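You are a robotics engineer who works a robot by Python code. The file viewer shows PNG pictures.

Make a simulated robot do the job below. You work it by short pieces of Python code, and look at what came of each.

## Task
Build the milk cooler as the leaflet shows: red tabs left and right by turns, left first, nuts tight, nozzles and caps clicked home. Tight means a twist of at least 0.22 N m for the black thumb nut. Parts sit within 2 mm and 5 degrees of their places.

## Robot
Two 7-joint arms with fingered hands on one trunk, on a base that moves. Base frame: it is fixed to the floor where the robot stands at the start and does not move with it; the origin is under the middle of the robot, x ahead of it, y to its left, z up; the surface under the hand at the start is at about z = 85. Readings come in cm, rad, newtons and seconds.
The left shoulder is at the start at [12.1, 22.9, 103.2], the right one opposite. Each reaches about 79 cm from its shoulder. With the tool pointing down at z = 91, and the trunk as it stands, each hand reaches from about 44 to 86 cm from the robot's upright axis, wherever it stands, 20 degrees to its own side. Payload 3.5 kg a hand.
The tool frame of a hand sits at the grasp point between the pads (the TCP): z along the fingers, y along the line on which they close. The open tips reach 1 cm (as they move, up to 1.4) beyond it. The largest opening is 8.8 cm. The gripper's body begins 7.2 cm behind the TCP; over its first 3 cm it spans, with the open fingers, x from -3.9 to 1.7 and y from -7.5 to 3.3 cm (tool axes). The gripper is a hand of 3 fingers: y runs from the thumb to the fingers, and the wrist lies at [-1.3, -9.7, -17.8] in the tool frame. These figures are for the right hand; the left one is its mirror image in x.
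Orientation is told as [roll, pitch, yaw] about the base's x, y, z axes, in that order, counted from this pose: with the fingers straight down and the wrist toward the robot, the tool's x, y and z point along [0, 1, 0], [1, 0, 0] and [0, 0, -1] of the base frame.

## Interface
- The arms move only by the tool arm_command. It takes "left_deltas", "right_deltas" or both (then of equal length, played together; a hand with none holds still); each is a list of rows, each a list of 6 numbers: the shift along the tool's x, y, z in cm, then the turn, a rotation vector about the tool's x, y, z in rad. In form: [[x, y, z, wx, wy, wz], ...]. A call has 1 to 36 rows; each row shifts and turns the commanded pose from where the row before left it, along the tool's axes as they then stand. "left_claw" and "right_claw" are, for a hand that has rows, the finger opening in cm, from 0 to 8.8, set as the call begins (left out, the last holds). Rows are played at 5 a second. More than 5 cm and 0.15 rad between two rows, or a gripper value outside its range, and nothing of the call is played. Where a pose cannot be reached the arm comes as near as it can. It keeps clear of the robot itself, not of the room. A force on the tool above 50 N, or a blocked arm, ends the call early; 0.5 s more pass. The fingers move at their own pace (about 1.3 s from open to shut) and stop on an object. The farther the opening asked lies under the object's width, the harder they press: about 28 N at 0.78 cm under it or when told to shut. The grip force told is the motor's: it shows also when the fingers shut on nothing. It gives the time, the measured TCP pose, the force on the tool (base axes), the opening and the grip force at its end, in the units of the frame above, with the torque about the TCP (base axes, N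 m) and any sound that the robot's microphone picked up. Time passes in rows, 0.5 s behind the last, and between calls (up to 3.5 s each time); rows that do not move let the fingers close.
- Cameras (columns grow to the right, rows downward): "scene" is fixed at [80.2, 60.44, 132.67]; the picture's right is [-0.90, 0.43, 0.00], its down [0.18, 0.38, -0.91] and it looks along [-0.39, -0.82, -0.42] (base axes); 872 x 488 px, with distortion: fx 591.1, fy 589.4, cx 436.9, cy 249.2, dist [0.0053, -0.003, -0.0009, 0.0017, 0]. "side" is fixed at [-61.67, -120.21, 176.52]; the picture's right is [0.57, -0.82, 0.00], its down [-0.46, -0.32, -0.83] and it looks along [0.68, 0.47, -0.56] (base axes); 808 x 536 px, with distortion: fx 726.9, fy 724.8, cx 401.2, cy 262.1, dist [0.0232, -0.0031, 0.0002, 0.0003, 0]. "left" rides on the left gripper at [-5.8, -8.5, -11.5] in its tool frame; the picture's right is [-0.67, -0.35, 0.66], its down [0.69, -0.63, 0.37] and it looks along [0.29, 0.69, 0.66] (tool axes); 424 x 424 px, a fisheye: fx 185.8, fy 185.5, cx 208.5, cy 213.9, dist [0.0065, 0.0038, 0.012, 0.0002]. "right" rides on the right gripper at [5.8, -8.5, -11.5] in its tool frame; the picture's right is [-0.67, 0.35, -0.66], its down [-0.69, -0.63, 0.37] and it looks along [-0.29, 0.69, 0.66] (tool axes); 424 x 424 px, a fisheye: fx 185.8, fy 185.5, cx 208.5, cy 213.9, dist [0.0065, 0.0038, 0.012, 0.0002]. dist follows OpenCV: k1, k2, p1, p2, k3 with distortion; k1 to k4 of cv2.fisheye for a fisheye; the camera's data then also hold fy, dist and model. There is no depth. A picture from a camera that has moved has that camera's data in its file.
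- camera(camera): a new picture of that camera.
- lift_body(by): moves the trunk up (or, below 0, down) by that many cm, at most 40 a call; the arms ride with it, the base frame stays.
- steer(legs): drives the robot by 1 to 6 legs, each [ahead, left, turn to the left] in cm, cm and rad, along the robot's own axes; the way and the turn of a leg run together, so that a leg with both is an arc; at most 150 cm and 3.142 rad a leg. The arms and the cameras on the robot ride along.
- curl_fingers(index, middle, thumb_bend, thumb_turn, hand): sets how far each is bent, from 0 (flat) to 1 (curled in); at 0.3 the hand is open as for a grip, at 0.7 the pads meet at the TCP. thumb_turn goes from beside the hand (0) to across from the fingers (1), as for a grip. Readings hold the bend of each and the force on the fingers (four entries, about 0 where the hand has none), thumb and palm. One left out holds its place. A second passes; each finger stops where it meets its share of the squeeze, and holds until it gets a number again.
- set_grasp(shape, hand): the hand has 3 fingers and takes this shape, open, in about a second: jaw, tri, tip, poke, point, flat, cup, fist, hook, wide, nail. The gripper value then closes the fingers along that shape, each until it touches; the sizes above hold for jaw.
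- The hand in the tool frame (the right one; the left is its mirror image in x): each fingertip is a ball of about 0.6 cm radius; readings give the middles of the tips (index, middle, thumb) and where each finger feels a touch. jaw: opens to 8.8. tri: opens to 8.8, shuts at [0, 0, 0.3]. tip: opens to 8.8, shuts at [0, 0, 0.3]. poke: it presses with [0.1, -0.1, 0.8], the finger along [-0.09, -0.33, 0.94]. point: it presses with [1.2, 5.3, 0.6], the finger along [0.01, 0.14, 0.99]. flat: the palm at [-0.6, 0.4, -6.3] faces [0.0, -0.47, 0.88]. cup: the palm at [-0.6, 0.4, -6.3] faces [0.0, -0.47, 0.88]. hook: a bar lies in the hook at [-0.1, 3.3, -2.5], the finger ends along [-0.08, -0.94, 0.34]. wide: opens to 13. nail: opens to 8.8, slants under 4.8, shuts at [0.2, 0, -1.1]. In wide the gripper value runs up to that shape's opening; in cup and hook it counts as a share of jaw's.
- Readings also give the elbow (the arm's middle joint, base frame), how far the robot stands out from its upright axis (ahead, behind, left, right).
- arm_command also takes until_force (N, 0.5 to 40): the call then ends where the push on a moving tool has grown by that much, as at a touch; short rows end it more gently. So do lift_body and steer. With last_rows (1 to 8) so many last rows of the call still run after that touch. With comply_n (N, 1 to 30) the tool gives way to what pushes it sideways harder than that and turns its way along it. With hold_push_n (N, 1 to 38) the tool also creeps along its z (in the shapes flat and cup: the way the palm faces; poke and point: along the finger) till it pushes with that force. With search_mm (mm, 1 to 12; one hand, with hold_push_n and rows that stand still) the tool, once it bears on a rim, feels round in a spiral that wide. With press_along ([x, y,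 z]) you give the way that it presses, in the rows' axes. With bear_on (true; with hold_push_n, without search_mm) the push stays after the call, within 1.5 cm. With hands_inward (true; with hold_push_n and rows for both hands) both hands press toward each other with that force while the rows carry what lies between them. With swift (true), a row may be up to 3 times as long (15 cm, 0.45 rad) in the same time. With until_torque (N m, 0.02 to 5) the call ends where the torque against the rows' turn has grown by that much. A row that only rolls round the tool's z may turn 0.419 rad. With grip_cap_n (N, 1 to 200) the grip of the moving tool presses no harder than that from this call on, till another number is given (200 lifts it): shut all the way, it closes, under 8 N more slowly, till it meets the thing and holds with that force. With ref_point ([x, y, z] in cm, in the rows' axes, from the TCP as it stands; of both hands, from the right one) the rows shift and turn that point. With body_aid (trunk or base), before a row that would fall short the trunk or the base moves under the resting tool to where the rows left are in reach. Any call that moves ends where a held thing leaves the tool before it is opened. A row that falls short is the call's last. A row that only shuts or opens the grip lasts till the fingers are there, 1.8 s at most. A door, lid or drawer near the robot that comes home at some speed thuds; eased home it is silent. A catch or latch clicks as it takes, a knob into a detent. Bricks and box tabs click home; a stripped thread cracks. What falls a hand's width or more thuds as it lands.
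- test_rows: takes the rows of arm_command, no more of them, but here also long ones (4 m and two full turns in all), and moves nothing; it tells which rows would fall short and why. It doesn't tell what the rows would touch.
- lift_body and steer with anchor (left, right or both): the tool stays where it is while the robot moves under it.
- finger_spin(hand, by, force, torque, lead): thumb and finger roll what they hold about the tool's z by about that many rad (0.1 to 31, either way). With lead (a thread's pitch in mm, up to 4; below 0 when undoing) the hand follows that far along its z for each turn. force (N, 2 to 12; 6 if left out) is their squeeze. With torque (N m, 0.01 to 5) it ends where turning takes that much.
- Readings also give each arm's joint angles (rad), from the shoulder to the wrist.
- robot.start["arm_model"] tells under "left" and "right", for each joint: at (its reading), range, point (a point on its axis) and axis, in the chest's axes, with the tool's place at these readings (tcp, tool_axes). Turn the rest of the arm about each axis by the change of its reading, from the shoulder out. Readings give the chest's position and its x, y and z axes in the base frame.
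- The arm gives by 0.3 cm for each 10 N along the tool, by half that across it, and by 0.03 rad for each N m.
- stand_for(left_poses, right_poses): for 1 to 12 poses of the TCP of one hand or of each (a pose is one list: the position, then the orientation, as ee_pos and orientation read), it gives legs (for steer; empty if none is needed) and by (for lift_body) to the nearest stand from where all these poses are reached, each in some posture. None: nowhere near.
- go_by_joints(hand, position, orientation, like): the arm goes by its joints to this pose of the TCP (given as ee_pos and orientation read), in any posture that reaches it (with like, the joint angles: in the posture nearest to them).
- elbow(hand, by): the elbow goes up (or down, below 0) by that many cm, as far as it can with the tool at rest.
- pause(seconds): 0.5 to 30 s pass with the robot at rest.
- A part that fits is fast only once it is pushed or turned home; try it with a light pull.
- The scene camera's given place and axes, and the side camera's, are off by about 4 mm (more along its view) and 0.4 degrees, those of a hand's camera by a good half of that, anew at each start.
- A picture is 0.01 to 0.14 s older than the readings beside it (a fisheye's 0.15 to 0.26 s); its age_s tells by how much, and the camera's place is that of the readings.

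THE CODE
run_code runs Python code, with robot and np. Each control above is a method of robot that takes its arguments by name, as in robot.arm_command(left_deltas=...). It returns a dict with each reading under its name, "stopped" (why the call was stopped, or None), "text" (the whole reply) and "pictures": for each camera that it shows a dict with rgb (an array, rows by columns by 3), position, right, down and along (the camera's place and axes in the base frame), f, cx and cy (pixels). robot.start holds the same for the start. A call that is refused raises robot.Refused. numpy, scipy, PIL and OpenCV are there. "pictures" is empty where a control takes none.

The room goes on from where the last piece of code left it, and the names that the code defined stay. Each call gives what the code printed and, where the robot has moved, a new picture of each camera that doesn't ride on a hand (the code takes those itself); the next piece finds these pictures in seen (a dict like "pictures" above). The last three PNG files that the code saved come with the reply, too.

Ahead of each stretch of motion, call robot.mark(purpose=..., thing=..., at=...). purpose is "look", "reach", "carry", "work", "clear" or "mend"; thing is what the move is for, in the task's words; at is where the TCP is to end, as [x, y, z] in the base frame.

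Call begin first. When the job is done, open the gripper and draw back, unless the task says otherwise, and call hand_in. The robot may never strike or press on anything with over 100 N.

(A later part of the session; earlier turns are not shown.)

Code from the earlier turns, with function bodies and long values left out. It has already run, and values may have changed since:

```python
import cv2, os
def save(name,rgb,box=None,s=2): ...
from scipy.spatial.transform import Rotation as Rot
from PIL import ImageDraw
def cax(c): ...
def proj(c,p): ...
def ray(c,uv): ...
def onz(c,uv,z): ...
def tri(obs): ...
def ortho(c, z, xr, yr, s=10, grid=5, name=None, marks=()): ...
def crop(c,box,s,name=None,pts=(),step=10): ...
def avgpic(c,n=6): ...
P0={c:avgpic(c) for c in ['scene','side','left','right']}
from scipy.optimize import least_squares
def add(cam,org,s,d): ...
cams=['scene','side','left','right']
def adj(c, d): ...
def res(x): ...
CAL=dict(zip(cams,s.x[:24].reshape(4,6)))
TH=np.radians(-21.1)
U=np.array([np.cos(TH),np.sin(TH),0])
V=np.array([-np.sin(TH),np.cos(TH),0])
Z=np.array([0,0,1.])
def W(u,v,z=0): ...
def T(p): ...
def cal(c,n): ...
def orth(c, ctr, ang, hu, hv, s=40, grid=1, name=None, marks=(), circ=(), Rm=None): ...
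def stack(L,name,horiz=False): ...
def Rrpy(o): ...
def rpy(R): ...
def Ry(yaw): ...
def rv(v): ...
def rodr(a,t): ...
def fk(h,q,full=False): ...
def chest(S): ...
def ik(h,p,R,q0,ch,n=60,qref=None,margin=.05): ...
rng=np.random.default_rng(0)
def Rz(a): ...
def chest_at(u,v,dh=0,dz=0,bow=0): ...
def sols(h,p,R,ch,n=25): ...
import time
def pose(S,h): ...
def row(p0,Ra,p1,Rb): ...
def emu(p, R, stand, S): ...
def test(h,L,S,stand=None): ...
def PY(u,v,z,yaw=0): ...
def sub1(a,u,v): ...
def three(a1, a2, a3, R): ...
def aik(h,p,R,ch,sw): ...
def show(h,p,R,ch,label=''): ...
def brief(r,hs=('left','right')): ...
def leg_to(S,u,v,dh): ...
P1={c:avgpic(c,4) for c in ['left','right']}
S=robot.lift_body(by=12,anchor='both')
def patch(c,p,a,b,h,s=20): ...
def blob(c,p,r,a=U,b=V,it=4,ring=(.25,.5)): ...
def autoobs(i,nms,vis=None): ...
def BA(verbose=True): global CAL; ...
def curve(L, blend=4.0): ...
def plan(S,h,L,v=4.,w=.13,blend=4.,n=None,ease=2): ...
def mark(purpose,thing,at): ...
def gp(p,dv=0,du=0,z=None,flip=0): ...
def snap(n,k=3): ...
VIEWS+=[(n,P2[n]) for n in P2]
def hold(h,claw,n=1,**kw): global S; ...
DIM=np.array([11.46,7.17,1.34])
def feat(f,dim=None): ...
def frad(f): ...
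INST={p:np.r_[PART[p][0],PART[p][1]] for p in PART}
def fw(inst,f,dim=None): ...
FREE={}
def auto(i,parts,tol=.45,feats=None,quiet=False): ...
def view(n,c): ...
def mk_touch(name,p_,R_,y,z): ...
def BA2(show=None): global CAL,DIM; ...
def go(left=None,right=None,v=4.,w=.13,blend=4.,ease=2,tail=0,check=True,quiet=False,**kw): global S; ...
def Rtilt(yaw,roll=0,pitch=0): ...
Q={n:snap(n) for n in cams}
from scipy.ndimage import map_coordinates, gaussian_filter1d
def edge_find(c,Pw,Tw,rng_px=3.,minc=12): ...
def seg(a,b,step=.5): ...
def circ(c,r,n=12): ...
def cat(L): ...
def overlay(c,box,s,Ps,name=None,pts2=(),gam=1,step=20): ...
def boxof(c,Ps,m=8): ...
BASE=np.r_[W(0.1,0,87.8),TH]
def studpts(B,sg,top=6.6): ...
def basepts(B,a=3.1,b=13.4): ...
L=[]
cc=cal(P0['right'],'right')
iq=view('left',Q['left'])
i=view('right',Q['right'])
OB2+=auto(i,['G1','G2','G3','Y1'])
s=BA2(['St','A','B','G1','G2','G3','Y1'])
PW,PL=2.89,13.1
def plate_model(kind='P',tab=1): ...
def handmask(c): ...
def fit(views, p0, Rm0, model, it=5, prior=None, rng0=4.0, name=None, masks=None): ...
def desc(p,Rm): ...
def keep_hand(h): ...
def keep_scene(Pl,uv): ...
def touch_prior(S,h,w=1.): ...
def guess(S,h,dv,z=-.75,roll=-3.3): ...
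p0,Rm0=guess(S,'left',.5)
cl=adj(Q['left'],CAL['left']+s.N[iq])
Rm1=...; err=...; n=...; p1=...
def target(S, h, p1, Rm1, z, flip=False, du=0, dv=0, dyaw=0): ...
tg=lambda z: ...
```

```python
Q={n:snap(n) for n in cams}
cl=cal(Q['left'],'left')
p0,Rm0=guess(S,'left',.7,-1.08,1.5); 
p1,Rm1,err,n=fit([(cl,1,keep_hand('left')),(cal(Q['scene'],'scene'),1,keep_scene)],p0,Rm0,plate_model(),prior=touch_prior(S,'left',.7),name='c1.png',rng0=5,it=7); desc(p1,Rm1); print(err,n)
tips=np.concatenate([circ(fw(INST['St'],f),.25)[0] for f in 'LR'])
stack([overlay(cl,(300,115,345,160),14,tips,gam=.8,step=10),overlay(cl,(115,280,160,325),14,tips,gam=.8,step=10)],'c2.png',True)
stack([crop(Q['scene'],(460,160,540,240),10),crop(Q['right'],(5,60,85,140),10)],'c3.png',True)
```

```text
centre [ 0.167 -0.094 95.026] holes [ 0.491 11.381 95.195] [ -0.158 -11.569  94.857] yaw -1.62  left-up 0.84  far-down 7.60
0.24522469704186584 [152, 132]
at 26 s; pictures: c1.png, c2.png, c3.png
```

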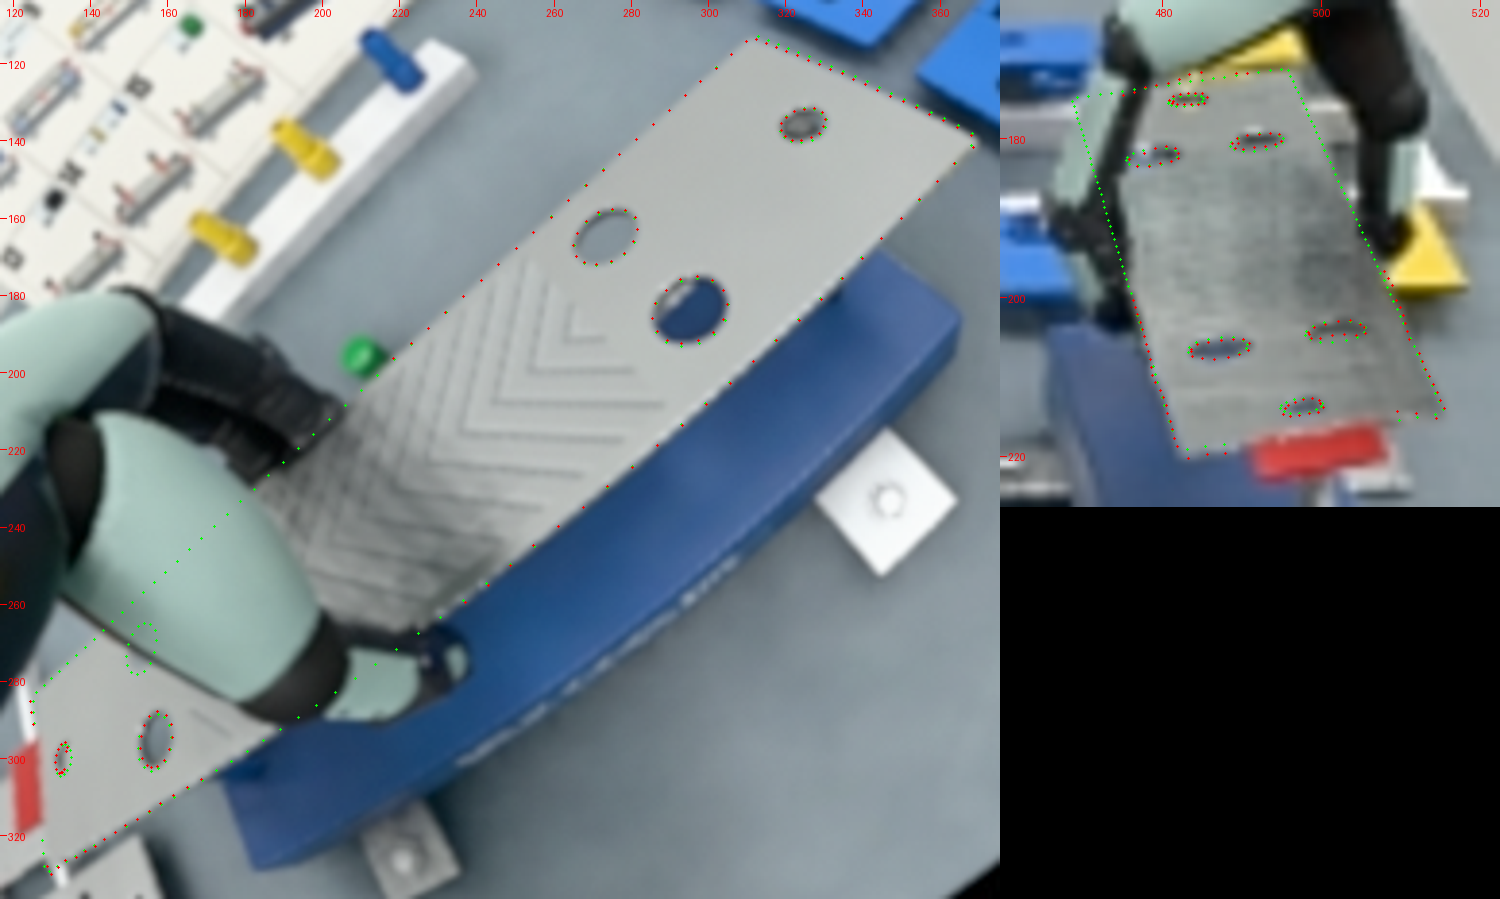

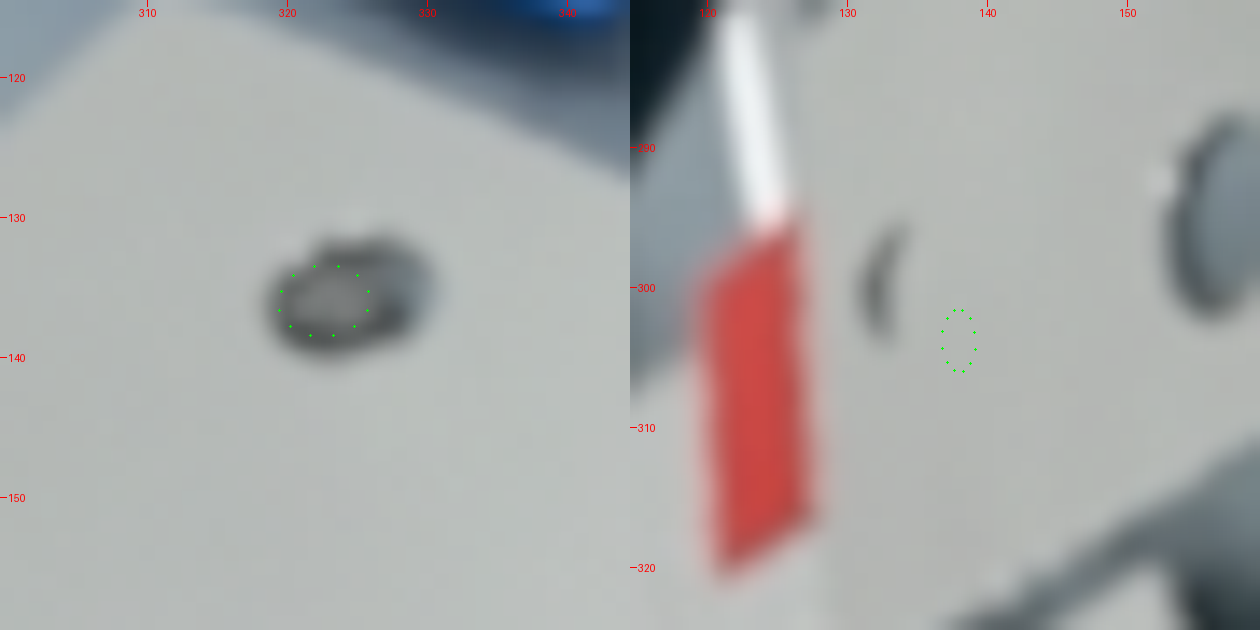

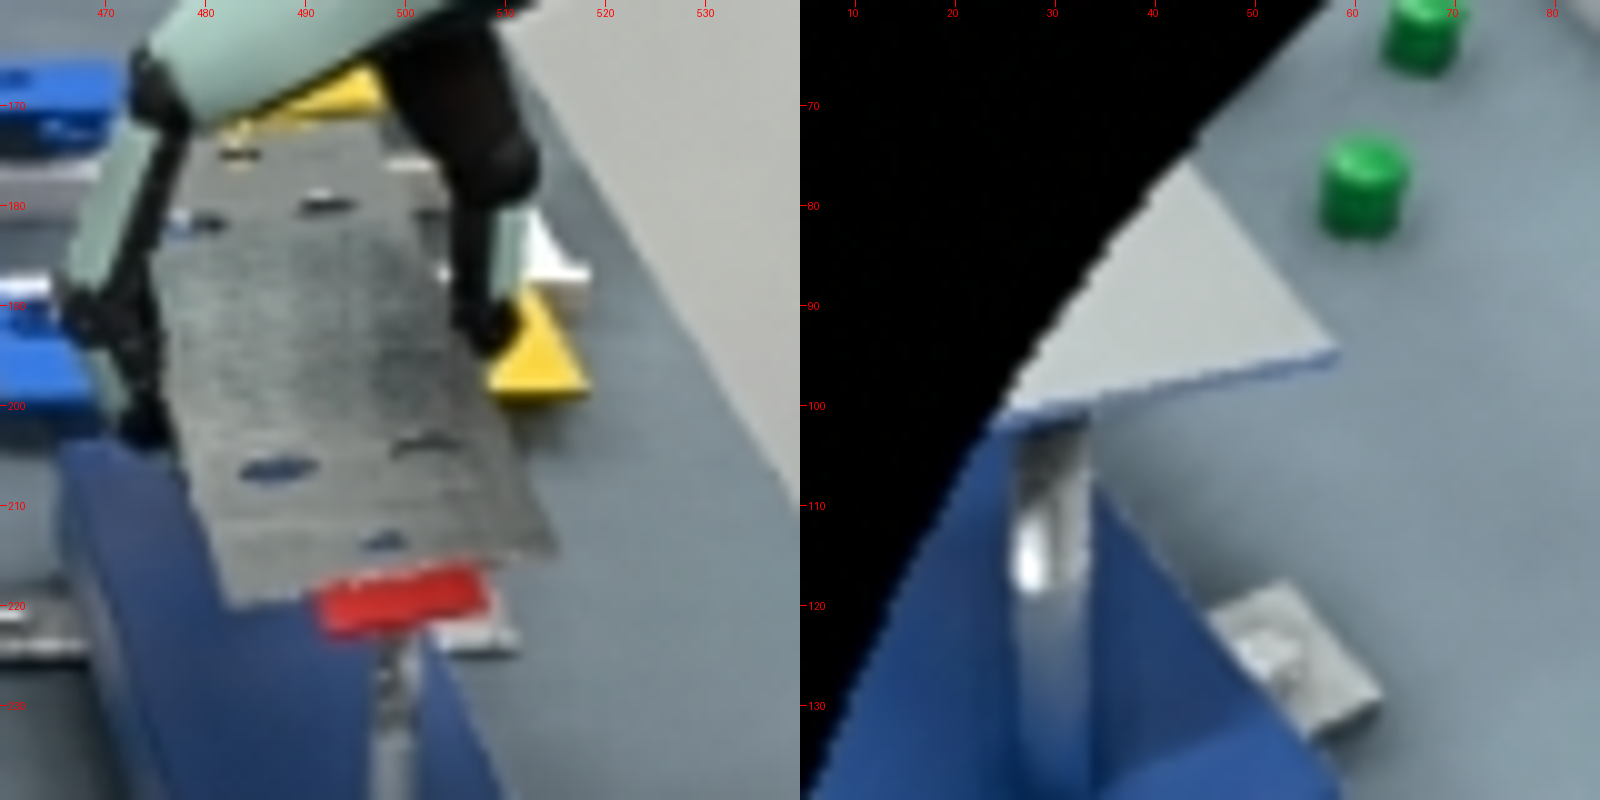

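```python
def measure(h,p0,Rm0,kind='P',tab=1,name='c1.png',rng0=4,it=6,scene=True,tw=.7):
    global Q
    Q={n:snap(n) for n in (h,'scene')}
    vs=[(cal(Q[h],h),1,keep_hand(h))]+([(cal(Q['scene'],'scene'),1,keep_scene)] if scene else [])
    p1,Rm1,err,n=fit(vs,p0,Rm0,plate_model(kind,tab),prior=touch_prior(S,h,tw),name=name,rng0=rng0,it=it); desc(p1,Rm1); print('fit',round(err,2),n); return p1,Rm1
def carried(Sa,Sb,h,p1,Rm1):
    pa,Ra=pose(Sa,h); pb,Rb=pose(Sb,h); A=Rb@Ra.T; return pb+A@(p1-pa),A@Rm1
Sa=S; t=target(S,'left',p1,Rm1,95.45); mark('carry','first plate',t[0])
go(left=[t],v=.3,w=.04,ease=1,tail=1)
p1,Rm1=carried(Sa,S,'left',p1,Rm1); desc(p1,Rm1)
p1,Rm1=measure('left',p1,Rm1)
```

```text
rows 5
t 26.9 stopped None
left T [ 0.05  0.46 94.36] rp [-0.039 -0.047] yaw 2.25 F [-0.2, 0.0, -3.1] M [0.0, -0.01, 0.01] gap 3.92 gf 13.9 ff [12.2, 2.3, 0.1, 0.0, 14.5, 0.1]
    q [1.934, 0.658, -1.723, 2.145, 1.436, -1.632, 2.601] elb [ -7.  28. 124.] tips [[-0.47, 2.71, 0.31], [0.93, 2.2, 0.21], [-0.08, -2.54, 0.23]]
{'left_touch': [[-0.58, 2.89, -1.0], [0.93, 2.99, -1.04], [-0.04, -2.73, -1.32]], "left joints allow a turn about the tool's z of": [1.222, -0.349]}
centre [ 0.09  -0.187 95.62 ] holes [ 0.112 11.294 95.643] [  0.068 -11.668  95.596] yaw -0.11  left-up 0.12  far-down 0.28
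centre [-0.091 -0.118 95.447] holes [-0.028 11.362 95.631] [ -0.153 -11.597  95.263] yaw -0.31  left-up 0.92  far-down 1.19
fit 0.29 [134, 124]
at 27 s; pictures: scene, side, c1.png
```

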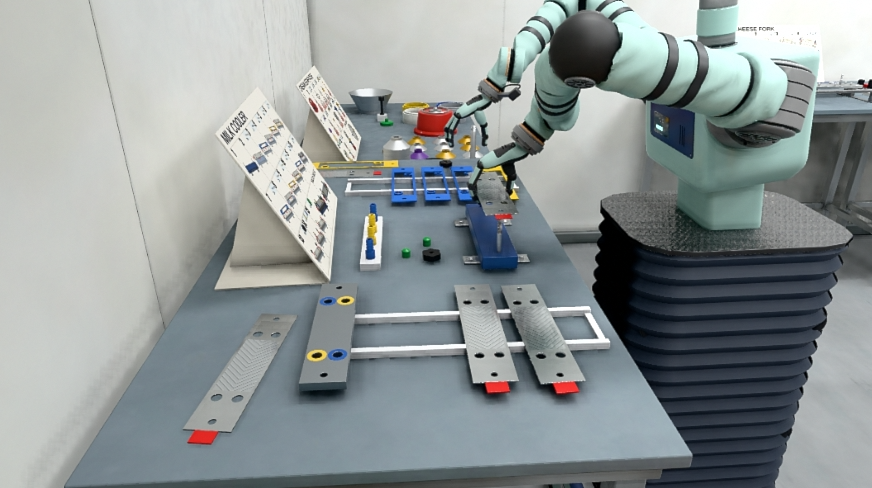

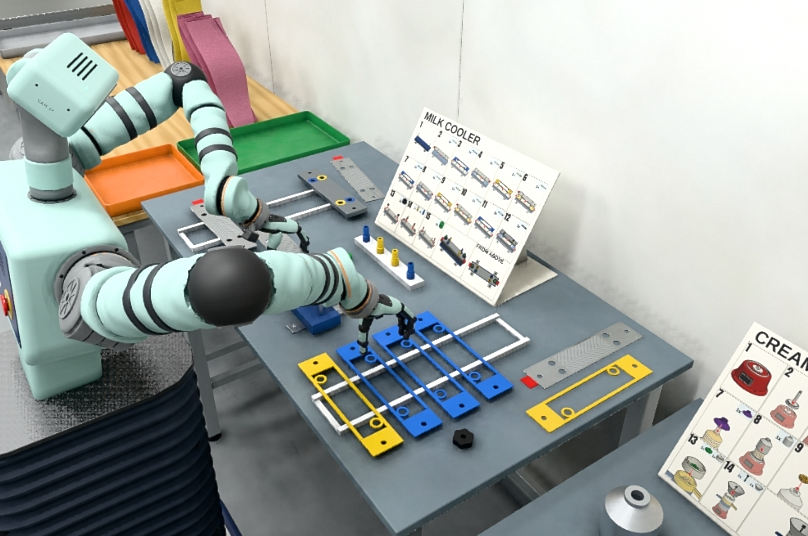

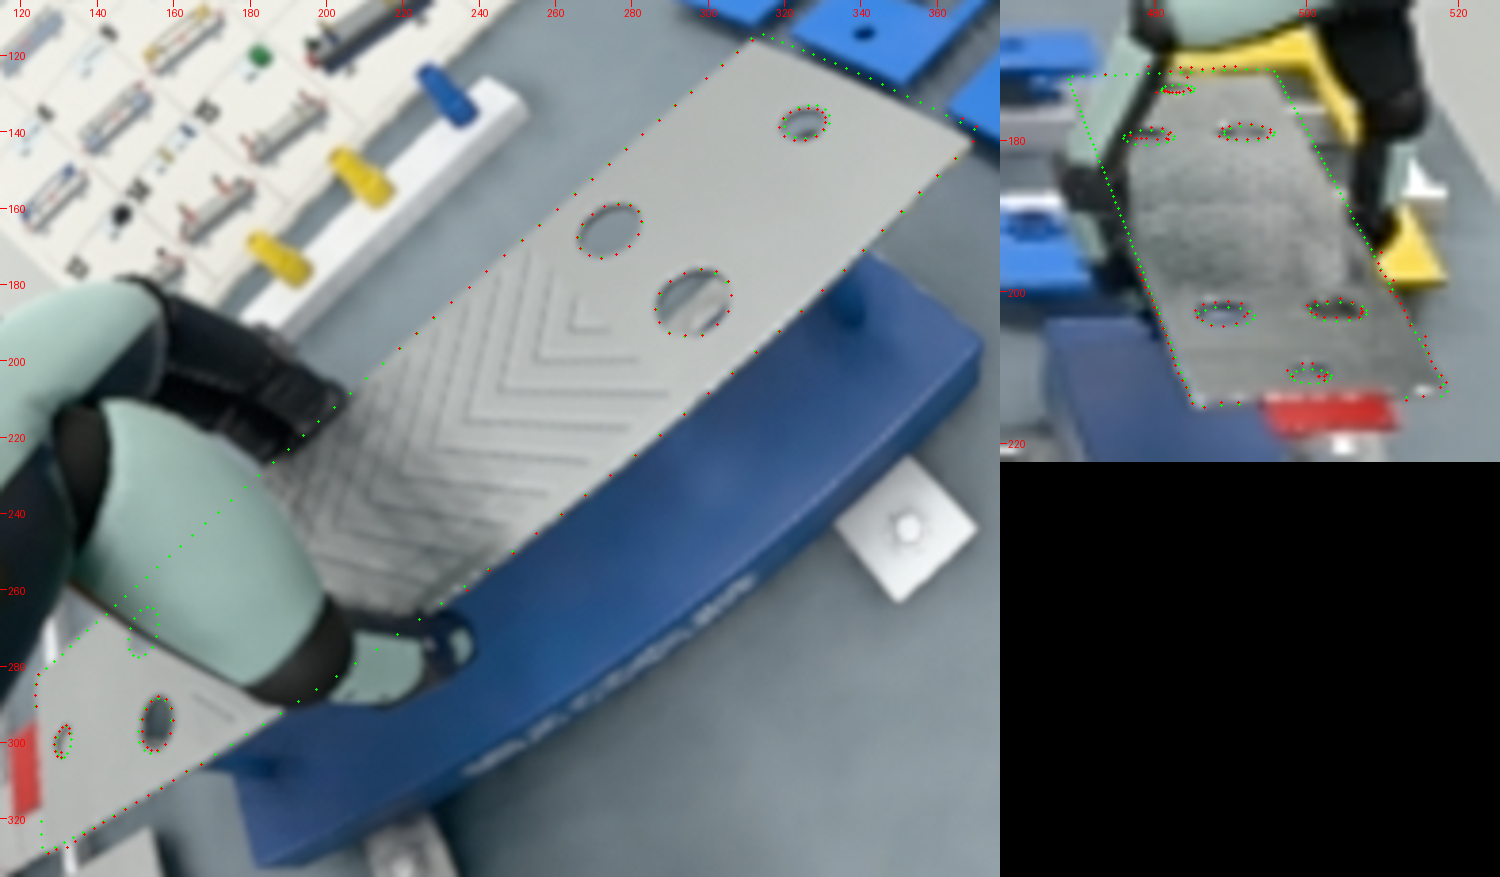

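```python
def score(views,p,Rm,model):
    Pl,Tl=model; sc=0
    for c,w,keep in views:
        Pw=p+Pl@Rm.T; e,n,ok,g=edge_find(c,Pw,Tl@Rm.T,2.); uv=proj(c,Pw)
        if keep is not None: ok&=keep(Pl,uv)
        d=((uv-e)*n).sum(1); sc+=w*(ok*np.exp(-.5*(d/.5)**2)).sum()
    return sc
def mfit(views,p0,Rm0,model,prior=None,name=None,n=14,sp=.15,sr=(1.5,2.,1.)):
    best=[]
    for k in range(n):
        p=p0+(rng.normal(size=3)*sp if k else 0); Rm=Rm0@rv(np.radians(rng.normal(size=3)*sr)*(k>0))
        try: p,Rm,err,m=fit(views,p,Rm,model,it=4,prior=prior,rng0=5.)
        except Exception as e: continue
        best.append((score(views,p,Rm,model),p,Rm))
    best.sort(key=lambda a:-a[0]); print('scores',[round(b[0]) for b in best])
    p,Rm,err,m=fit(views,best[0][1],best[0][2],model,it=3,prior=prior,rng0=2.,name=name); desc(p,Rm); print('fit',round(err,2),m)
    return p,Rm
vs=[(cal(Q['left'],'left'),1,keep_hand('left')),(cal(Q['scene'],'scene'),1,keep_scene)]
t0=time.time(); p1,Rm1=mfit(vs,p1,Rm1,plate_model(),touch_prior(S,'left',.7),'c1.png'); print(time.time()-t0)
_=mfit(vs[:1],p1,Rm1,plate_model(),touch_prior(S,'left',.7),None,n=4)
cl=vs[0][0]
stack([overlay(cl,(300,115,345,160),14,tips,gam=.8,step=10),overlay(cl,(170,150,390,350),4,np.concatenate([basepts(np.r_[INST['St'][:2],87.8,INST['St'][3]]),[FREE['bRN'],FREE['bLN']]]),gam=.7)],'c2.png',True)
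```

```text
scores [182, 182, 182, 181, 181, 181, 181, 181, 181, 181, 181, 179, 176, 165]
centre [ 0.002 -0.139 95.346] holes [-0.051 11.337 95.686] [  0.055 -11.615  95.005] yaw 0.27  left-up 1.70  far-down 0.05
fit 0.33 [152, 113]
4.388357639312744
scores [123, 123, 123, 116]
centre [ 0.014 -0.143 95.321] holes [-0.051 11.333 95.662] [  0.079 -11.618  94.98 ] yaw 0.33  left-up 1.70  far-down -0.18
fit 0.23 [151]
at 27 s; pictures: c1.png, c2.png
```

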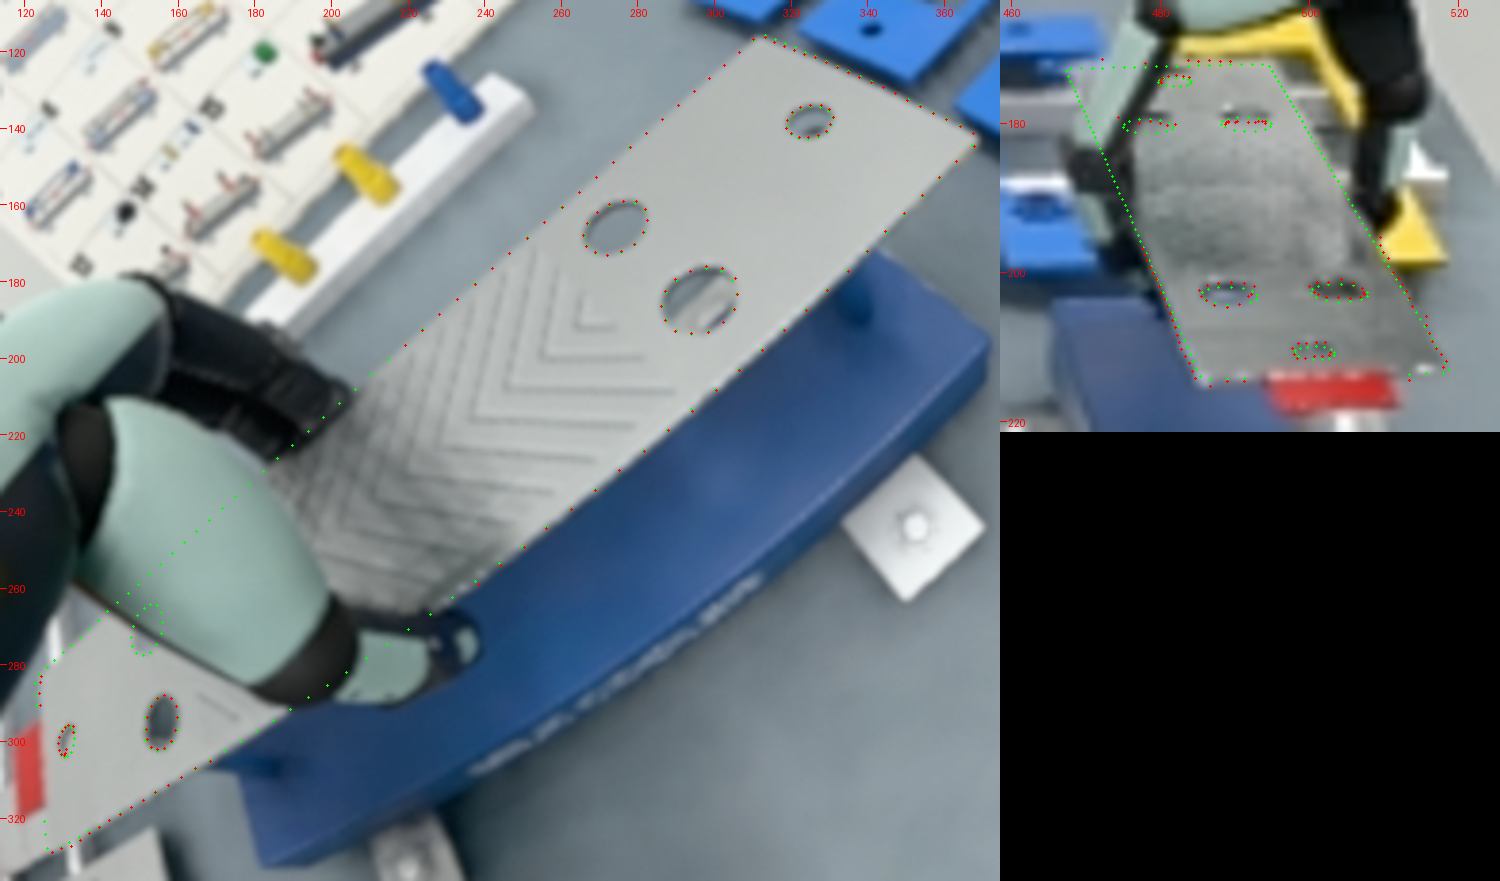

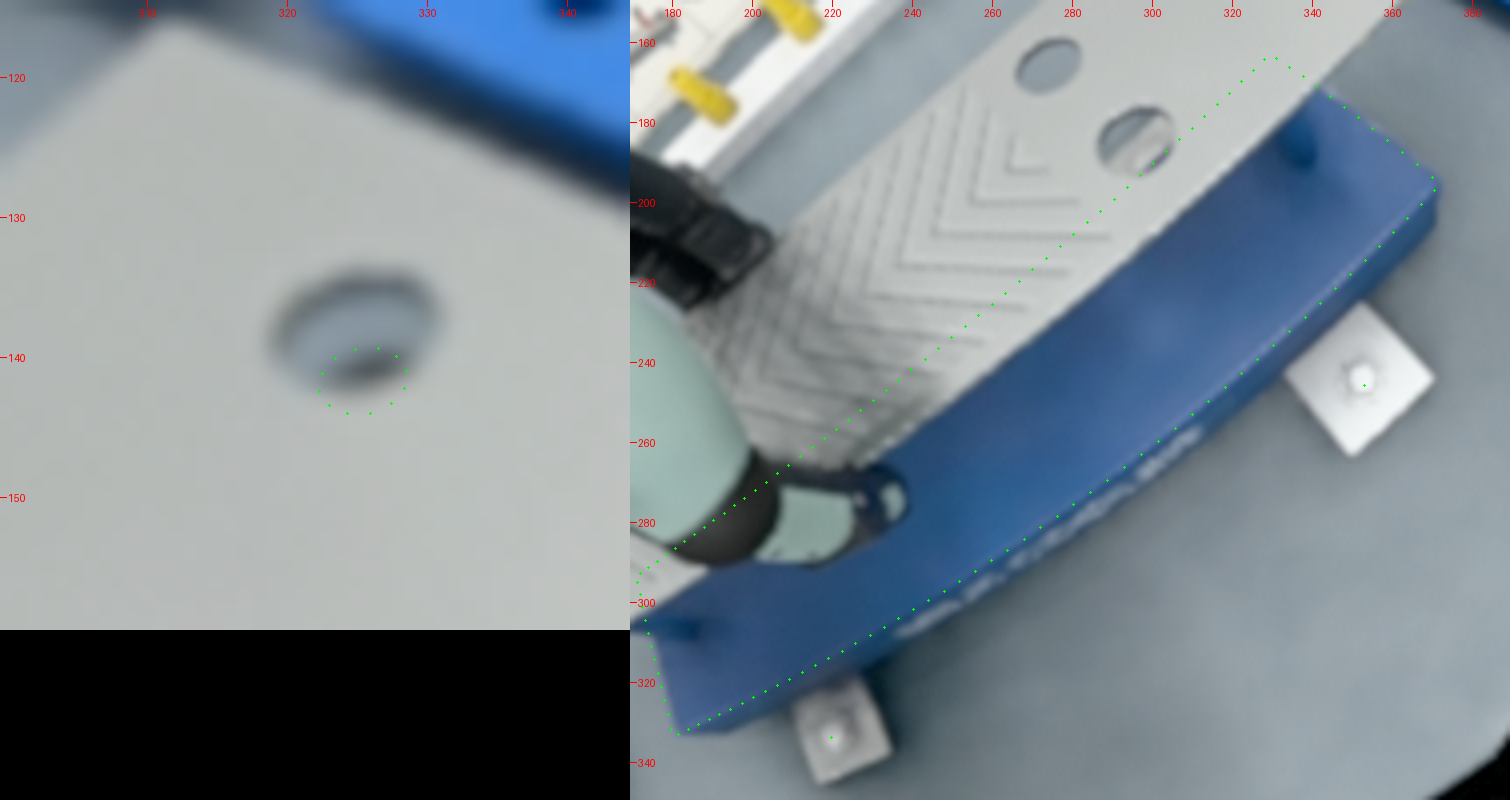

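```python
def base_model(g,far=True):
    ub,vb,hw,zb,bl,zt=g; L=[]
    for su in ((-1,1) if far else (-1,)):
        for sv in (1,-1):
            L+=[seg((su*ub,sv*vb-hw+.25,zb),(su*ub,sv*vb+hw-.25,zb),.22)]+[seg((su*4.2,sv*vb+k*hw,zb),(su*(ub-.25),sv*vb+k*hw,zb),.2) for k in (1,-1)]
    n=[len(l[0]) for l in L]
    L+=[seg((-2.8,sv*bl,zt),(2.8 if far else -.5,sv*bl,zt),.35) for sv in (1,-1)]
    return cat(L)
def base_model(g,far=True):
    ub,vb,hw,zb,bl,zt=g; L=[]
    def sg(a,b,n): a=np.array(a,float);b=np.array(b,float); t=(np.arange(n)+.5)/n; return a+t[:,None]*(b-a),np.tile((b-a)/np.linalg.norm(b-a),(n,1))
    for su in ((-1,1) if far else (-1,)):
        for sv in (1,-1):
            L+=[sg((su*ub,sv*vb-hw+.25,zb),(su*ub,sv*vb+hw-.25,zb),10)]+[sg((su*4.2,sv*vb+k*hw,zb),(su*(ub-.25),sv*vb+k*hw,zb),7) for k in (1,-1)]
    L+=[sg((-2.8,sv*bl,zt),(2.8 if far else -.5,sv*bl,zt),14 if far else 7) for sv in (1,-1)]
    return cat(L)
def b2w(Pl): return np.r_[INST['St'][:2],0]+Pl@Rz(INST['St'][3]).T
G=np.array([6.1,9.0,1.5,85.3,13.4,87.8])
bv=[(adj(VIEWS[i][1],CAL[VIEWS[i][0]]+s.N[i]),f) for i,f in [(3,True),(4,True),(iq,False),(2,True)]]+[(cl,False)]
sh=np.zeros((len(bv),3))
def shifted(c,d): e=dict(c); e['position']=c['position']+d; return e
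for it in range(4):
    E=[]
    for k,(c,f) in enumerate(bv):
        Pl,Tl=base_model(G,f); e,n,ok,g=edge_find(shifted(c,sh[k]),b2w(Pl),Tl@Rz(INST['St'][3]).T,2.5 if it<2 else 1.5,8); E.append((e,n,ok))
    def res(x):
        r=[(x[6:].reshape(-1,3)/np.array([.03,.03,.04,.04,.15])[:,None]).ravel(),[(x[3]-85.3)/.1,(x[5]-87.8)/.1]]
        for k,(c,f) in enumerate(bv):
            e,n,ok=E[k]; r.append((((proj(shifted(c,x[6+3*k:9+3*k]),b2w(base_model(x[:6],f)[0]))-e)*n).sum(1)/.6)[ok])
        return np.concatenate(r)
    r_=least_squares(res,np.r_[G,sh.ravel()],loss='cauchy'); G=r_.x[:6]; sh=r_.x[6:].reshape(-1,3)
print(G,[ (d@U).round(3).tolist() for d in sh],[ (d@V).round(3).tolist() for d in sh],sh[:,2])
def register(c,name=None,z_sig=.06):
    Pl,Tl=base_model(G,False); Pw=b2w(Pl); d=np.zeros(4); ctr=np.r_[INST['St'][:2],85]
    def mv(x):
        e=dict(c); A=Rz(x[3]); e['position']=ctr+A@(c['position']-ctr)+x[:3]
        for k in ('right','down','along'): e[k]=A@c[k]
        return e
    for it in range(4):
        e,n,ok,g=edge_find(mv(d),Pw,Tl@Rz(INST['St'][3]).T,3 if it<2 else 1.5,8)
        r_=least_squares(lambda x:np.r_[(((proj(mv(x),Pw)-e)*n).sum(1)/.6)[ok],x/np.array([.15,.15,z_sig,.002])],d,loss='cauchy',x_scale=[1,1,1,.1]); d=r_.x
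    print('camera shift u,v,z,yaw',round(d[:3]@U,3),round(d[:3]@V,3),round(d[2],3),round(np.degrees(d[3]),2),ok.sum())
    if name: overlay(mv(d),boxof(c,Pw),4,Pw,name,e[ok],gam=.7)
    return mv(d)
cr=register(cl,'c2.png')
p1,Rm1=mfit([(cr,1,keep_hand('left'))],p1,Rm1,plate_model(),None,None,n=3); print(T(fw(INST['St'],'L')),T(fw(INST['St'],'R')))
```

```text
[ 6.016  9.021  1.486 85.304 13.456 87.821] [0.104, 0.047, 0.028, 0.064, -0.089] [-0.024, -0.072, 0.015, 0.041, 0.098] [-0.011  0.008 -0.003 -0.002  0.151]
camera shift u,v,z,yaw -0.081 0.085 0.152 -0.18 62
scores [123, 123, 123]
centre [-0.067 -0.058 95.472] holes [-0.096 11.418 95.813] [ -0.038 -11.534  95.131] yaw 0.14  left-up 1.70  far-down -0.17
fit 0.22 [151]
[ 0.097 11.359 94.654] [  0.095 -11.603  94.654]
at 27 s; pictures: c2.png
```

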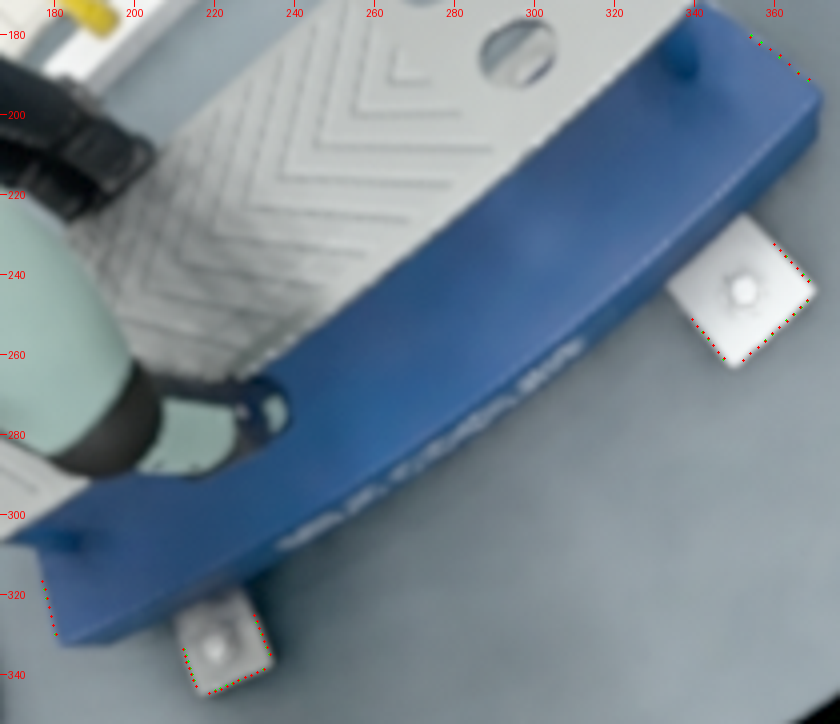

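```python
Sa=S; tg=lambda z: target(Sa,'left',p1,Rm1,z)
mark('carry','first plate',tg(93.6)[0])
go(left=[tg(95.2),tg(93.6)],v=.35,w=.02,blend=.2,ease=1,until_force=4,tail=2)
p2,Rm2=carried(Sa,S,'left',p1,Rm1)
def measure(h,p0,Rm0,kind='P',tab=1,name='c1.png',n=8,tw=.5,**kw):
    global Q,CR
    Q={h:snap(h)}; CR=register(cal(Q[h],h))
    d=CR['position']-cal(Q[h],h)['position']; tp=touch_prior(S,h,tw)
    return mfit([(CR,1,keep_hand(h))],p0+d,Rm0,plate_model(kind,tab),(lambda c,Rm:tp(c-d,Rm)) if tp else None,name,n=n,**kw)
p2,Rm2=measure('left',p2,Rm2)
stack([crop(snap('scene',1),(460,160,540,240),10),crop(snap('right',1),(5,60,85,140),10)],'c3.png',True)
```

```text
rows 7
t 28.9 stopped None
left T [ 0.08  0.32 92.37] rp [-0.071 -0.041] yaw 2.14 F [-0.2, 0.8, -2.0] M [-0.04, 0.0, -0.01] gap 3.92 gf 13.8 ff [11.6, 3.0, 0.0, 0.0, 14.7, 0.0]
    q [1.876, 0.651, -1.735, 2.136, 1.356, -1.607, 2.615] elb [ -7.  28. 123.] tips [[-0.47, 2.71, 0.31], [0.93, 2.2, 0.21], [-0.01, -2.64, 0.16]]
{'left_mean force': [-0.26, -0.27, -2.09], 'left_touch': [[-0.61, 2.94, -1.08], [1.0, 2.96, -0.86], [-0.03, -2.92, -1.25]], 'right_mean force': [-0.29, 0.45, -0.09], "left joints allow a turn about the tool's z of": [1.222, -0.349]}
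camera shift u,v,z,yaw 0.024 0.073 0.134 -0.03 62
scores [120, 120, 61, 42, 29, 28, 27, 23]
centre [ 0.201 -0.108 93.622] holes [ 0.145 11.324 92.566] [  0.256 -11.54   94.678] yaw 0.28  left-up -5.28  far-down -0.04
fit 0.23 [148]
at 29 s; pictures: scene, side, c1.png, c3.png
```

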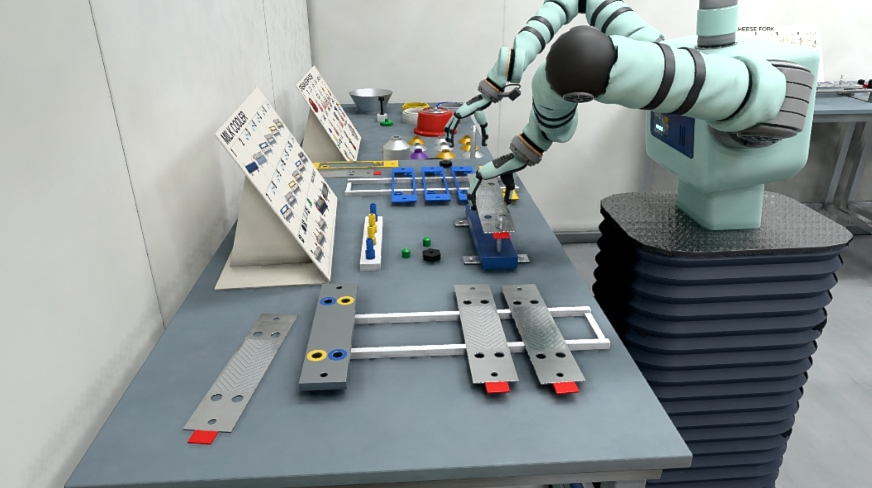

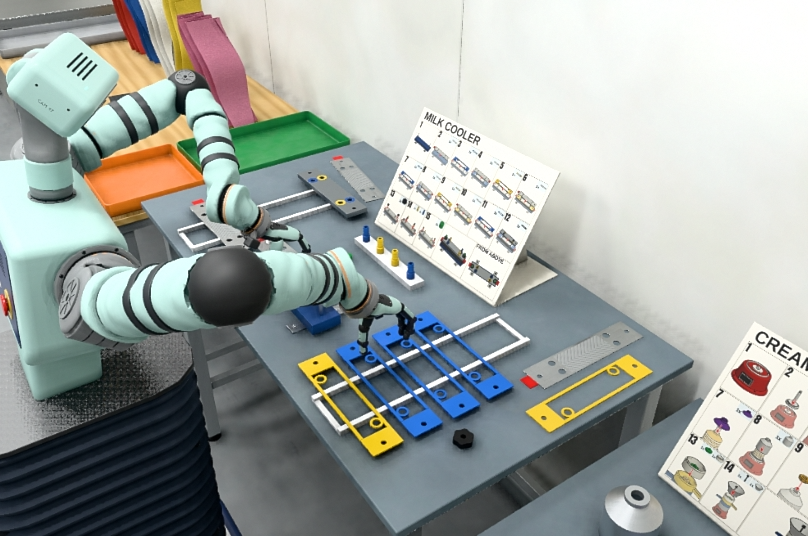

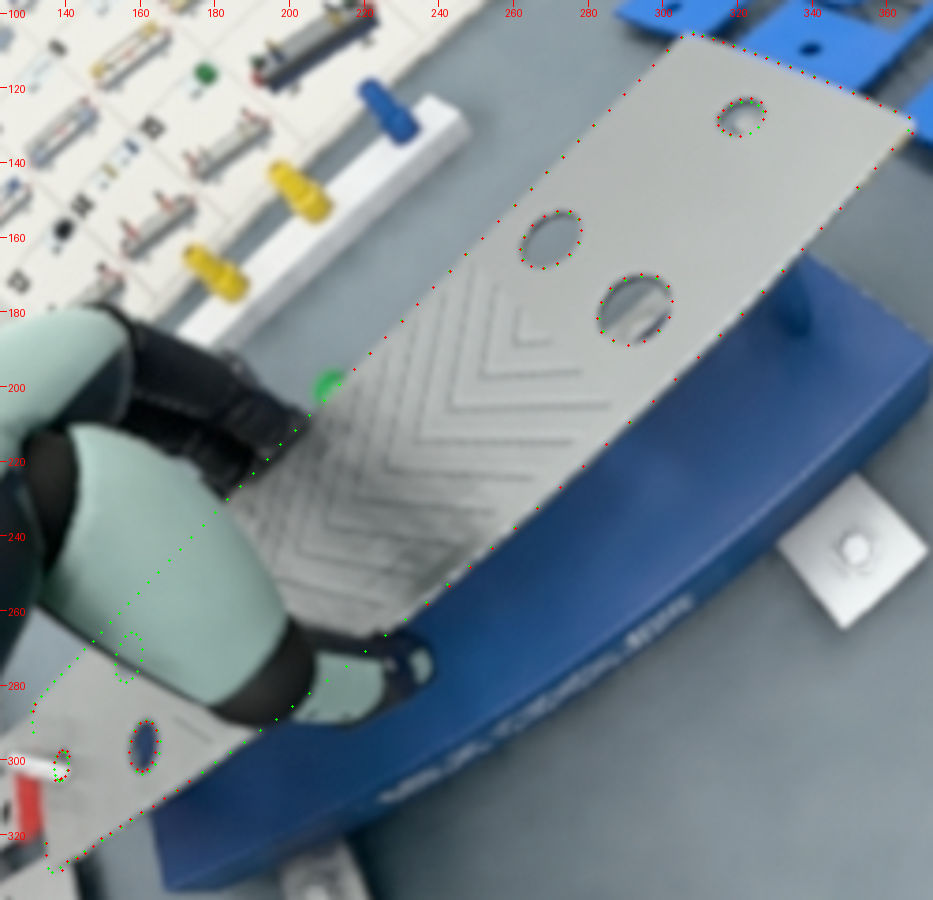

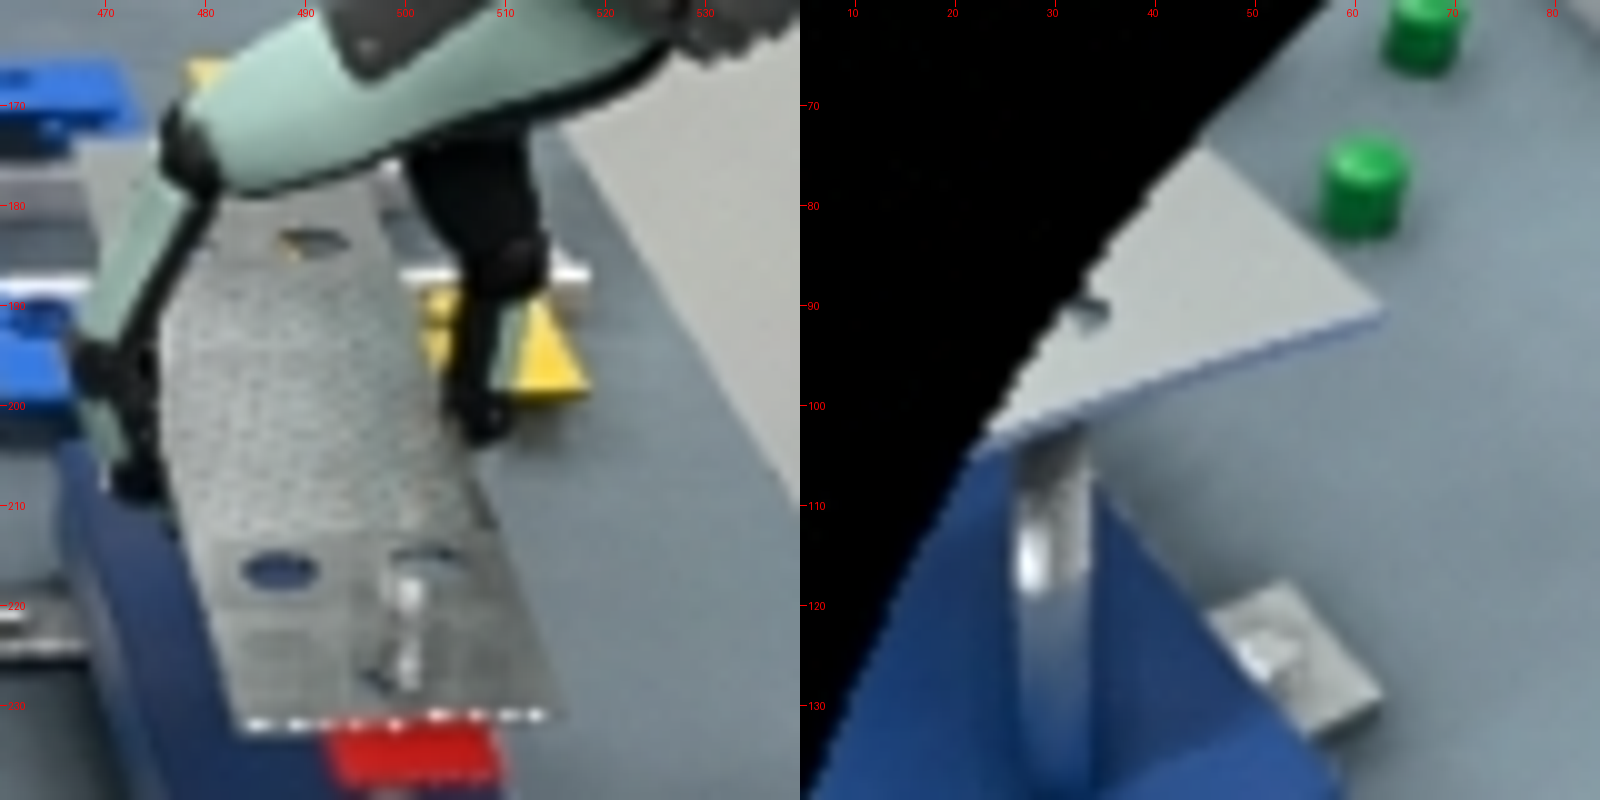

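```python
def nudge(S,h,ctr,du=0,dv=0,dz=0,yaw=0,leftup=0,fardown=0):
    p,R=pose(S,h); A=rv(np.radians(yaw)*Z)@rv(np.radians(leftup)*U)@rv(np.radians(fardown)*V)
    return ctr+du*U+dv*V+dz*Z+A@(p-ctr),A@R
Sa=S; a=nudge(S,'left',p2,-.12,-.02,0,-.35); b=nudge(S,'left',p2,-.12,-.02,-.7,-.35,leftup=3.5)
mark('carry','first plate',b[0])
go(left=[a,b],v=.2,w=.015,blend=.02,ease=0,until_force=4,tail=1)
p3,Rm3=carried(Sa,S,'left',p2,Rm2)
p3,Rm3=measure('left',p3,Rm3,n=14,sr=(3,1,.5))
stack([crop(snap('scene',1),(460,160,540,240),10),crop(snap('right',1),(5,60,85,140),10)],'c3.png',True)
```

```text
rows 5
t 30.3 stopped None
left T [ 0.01  0.37 91.68] rp [-0.011 -0.051] yaw 1.85 F [0.8, 0.3, -2.4] M [-0.02, 0.03, 0.03] gap 3.93 gf 13.9 ff [12.1, 2.4, 0.0, 0.1, 14.4, 0.0]
    q [1.892, 0.611, -1.758, 2.117, 1.391, -1.648, 2.62] elb [ -7.  27. 123.] tips [[-0.47, 2.71, 0.31], [0.93, 2.2, 0.21], [-0.01, -2.64, 0.16]]
{'left_touch': [[-0.64, 2.93, -1.12], [0.87, 3.03, -1.03], [0.04, -2.75, -1.32]], "left joints allow a turn about the tool's z of": [1.222, -0.349]}
camera shift u,v,z,yaw -0.032 0.019 0.09 -0.06 62
scores [105, 105, 105, 94, 76, 42, 40, 40, 30, 29, 28, 28, 26, 26]
centre [ 0.074 -0.174 92.979] holes [ 0.107 11.3   93.382] [  0.042 -11.648  92.577] yaw -0.16  left-up 2.01  far-down -0.38
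fit 0.22 [136]
at 30 s; pictures: scene, side, c1.png, c3.png
```

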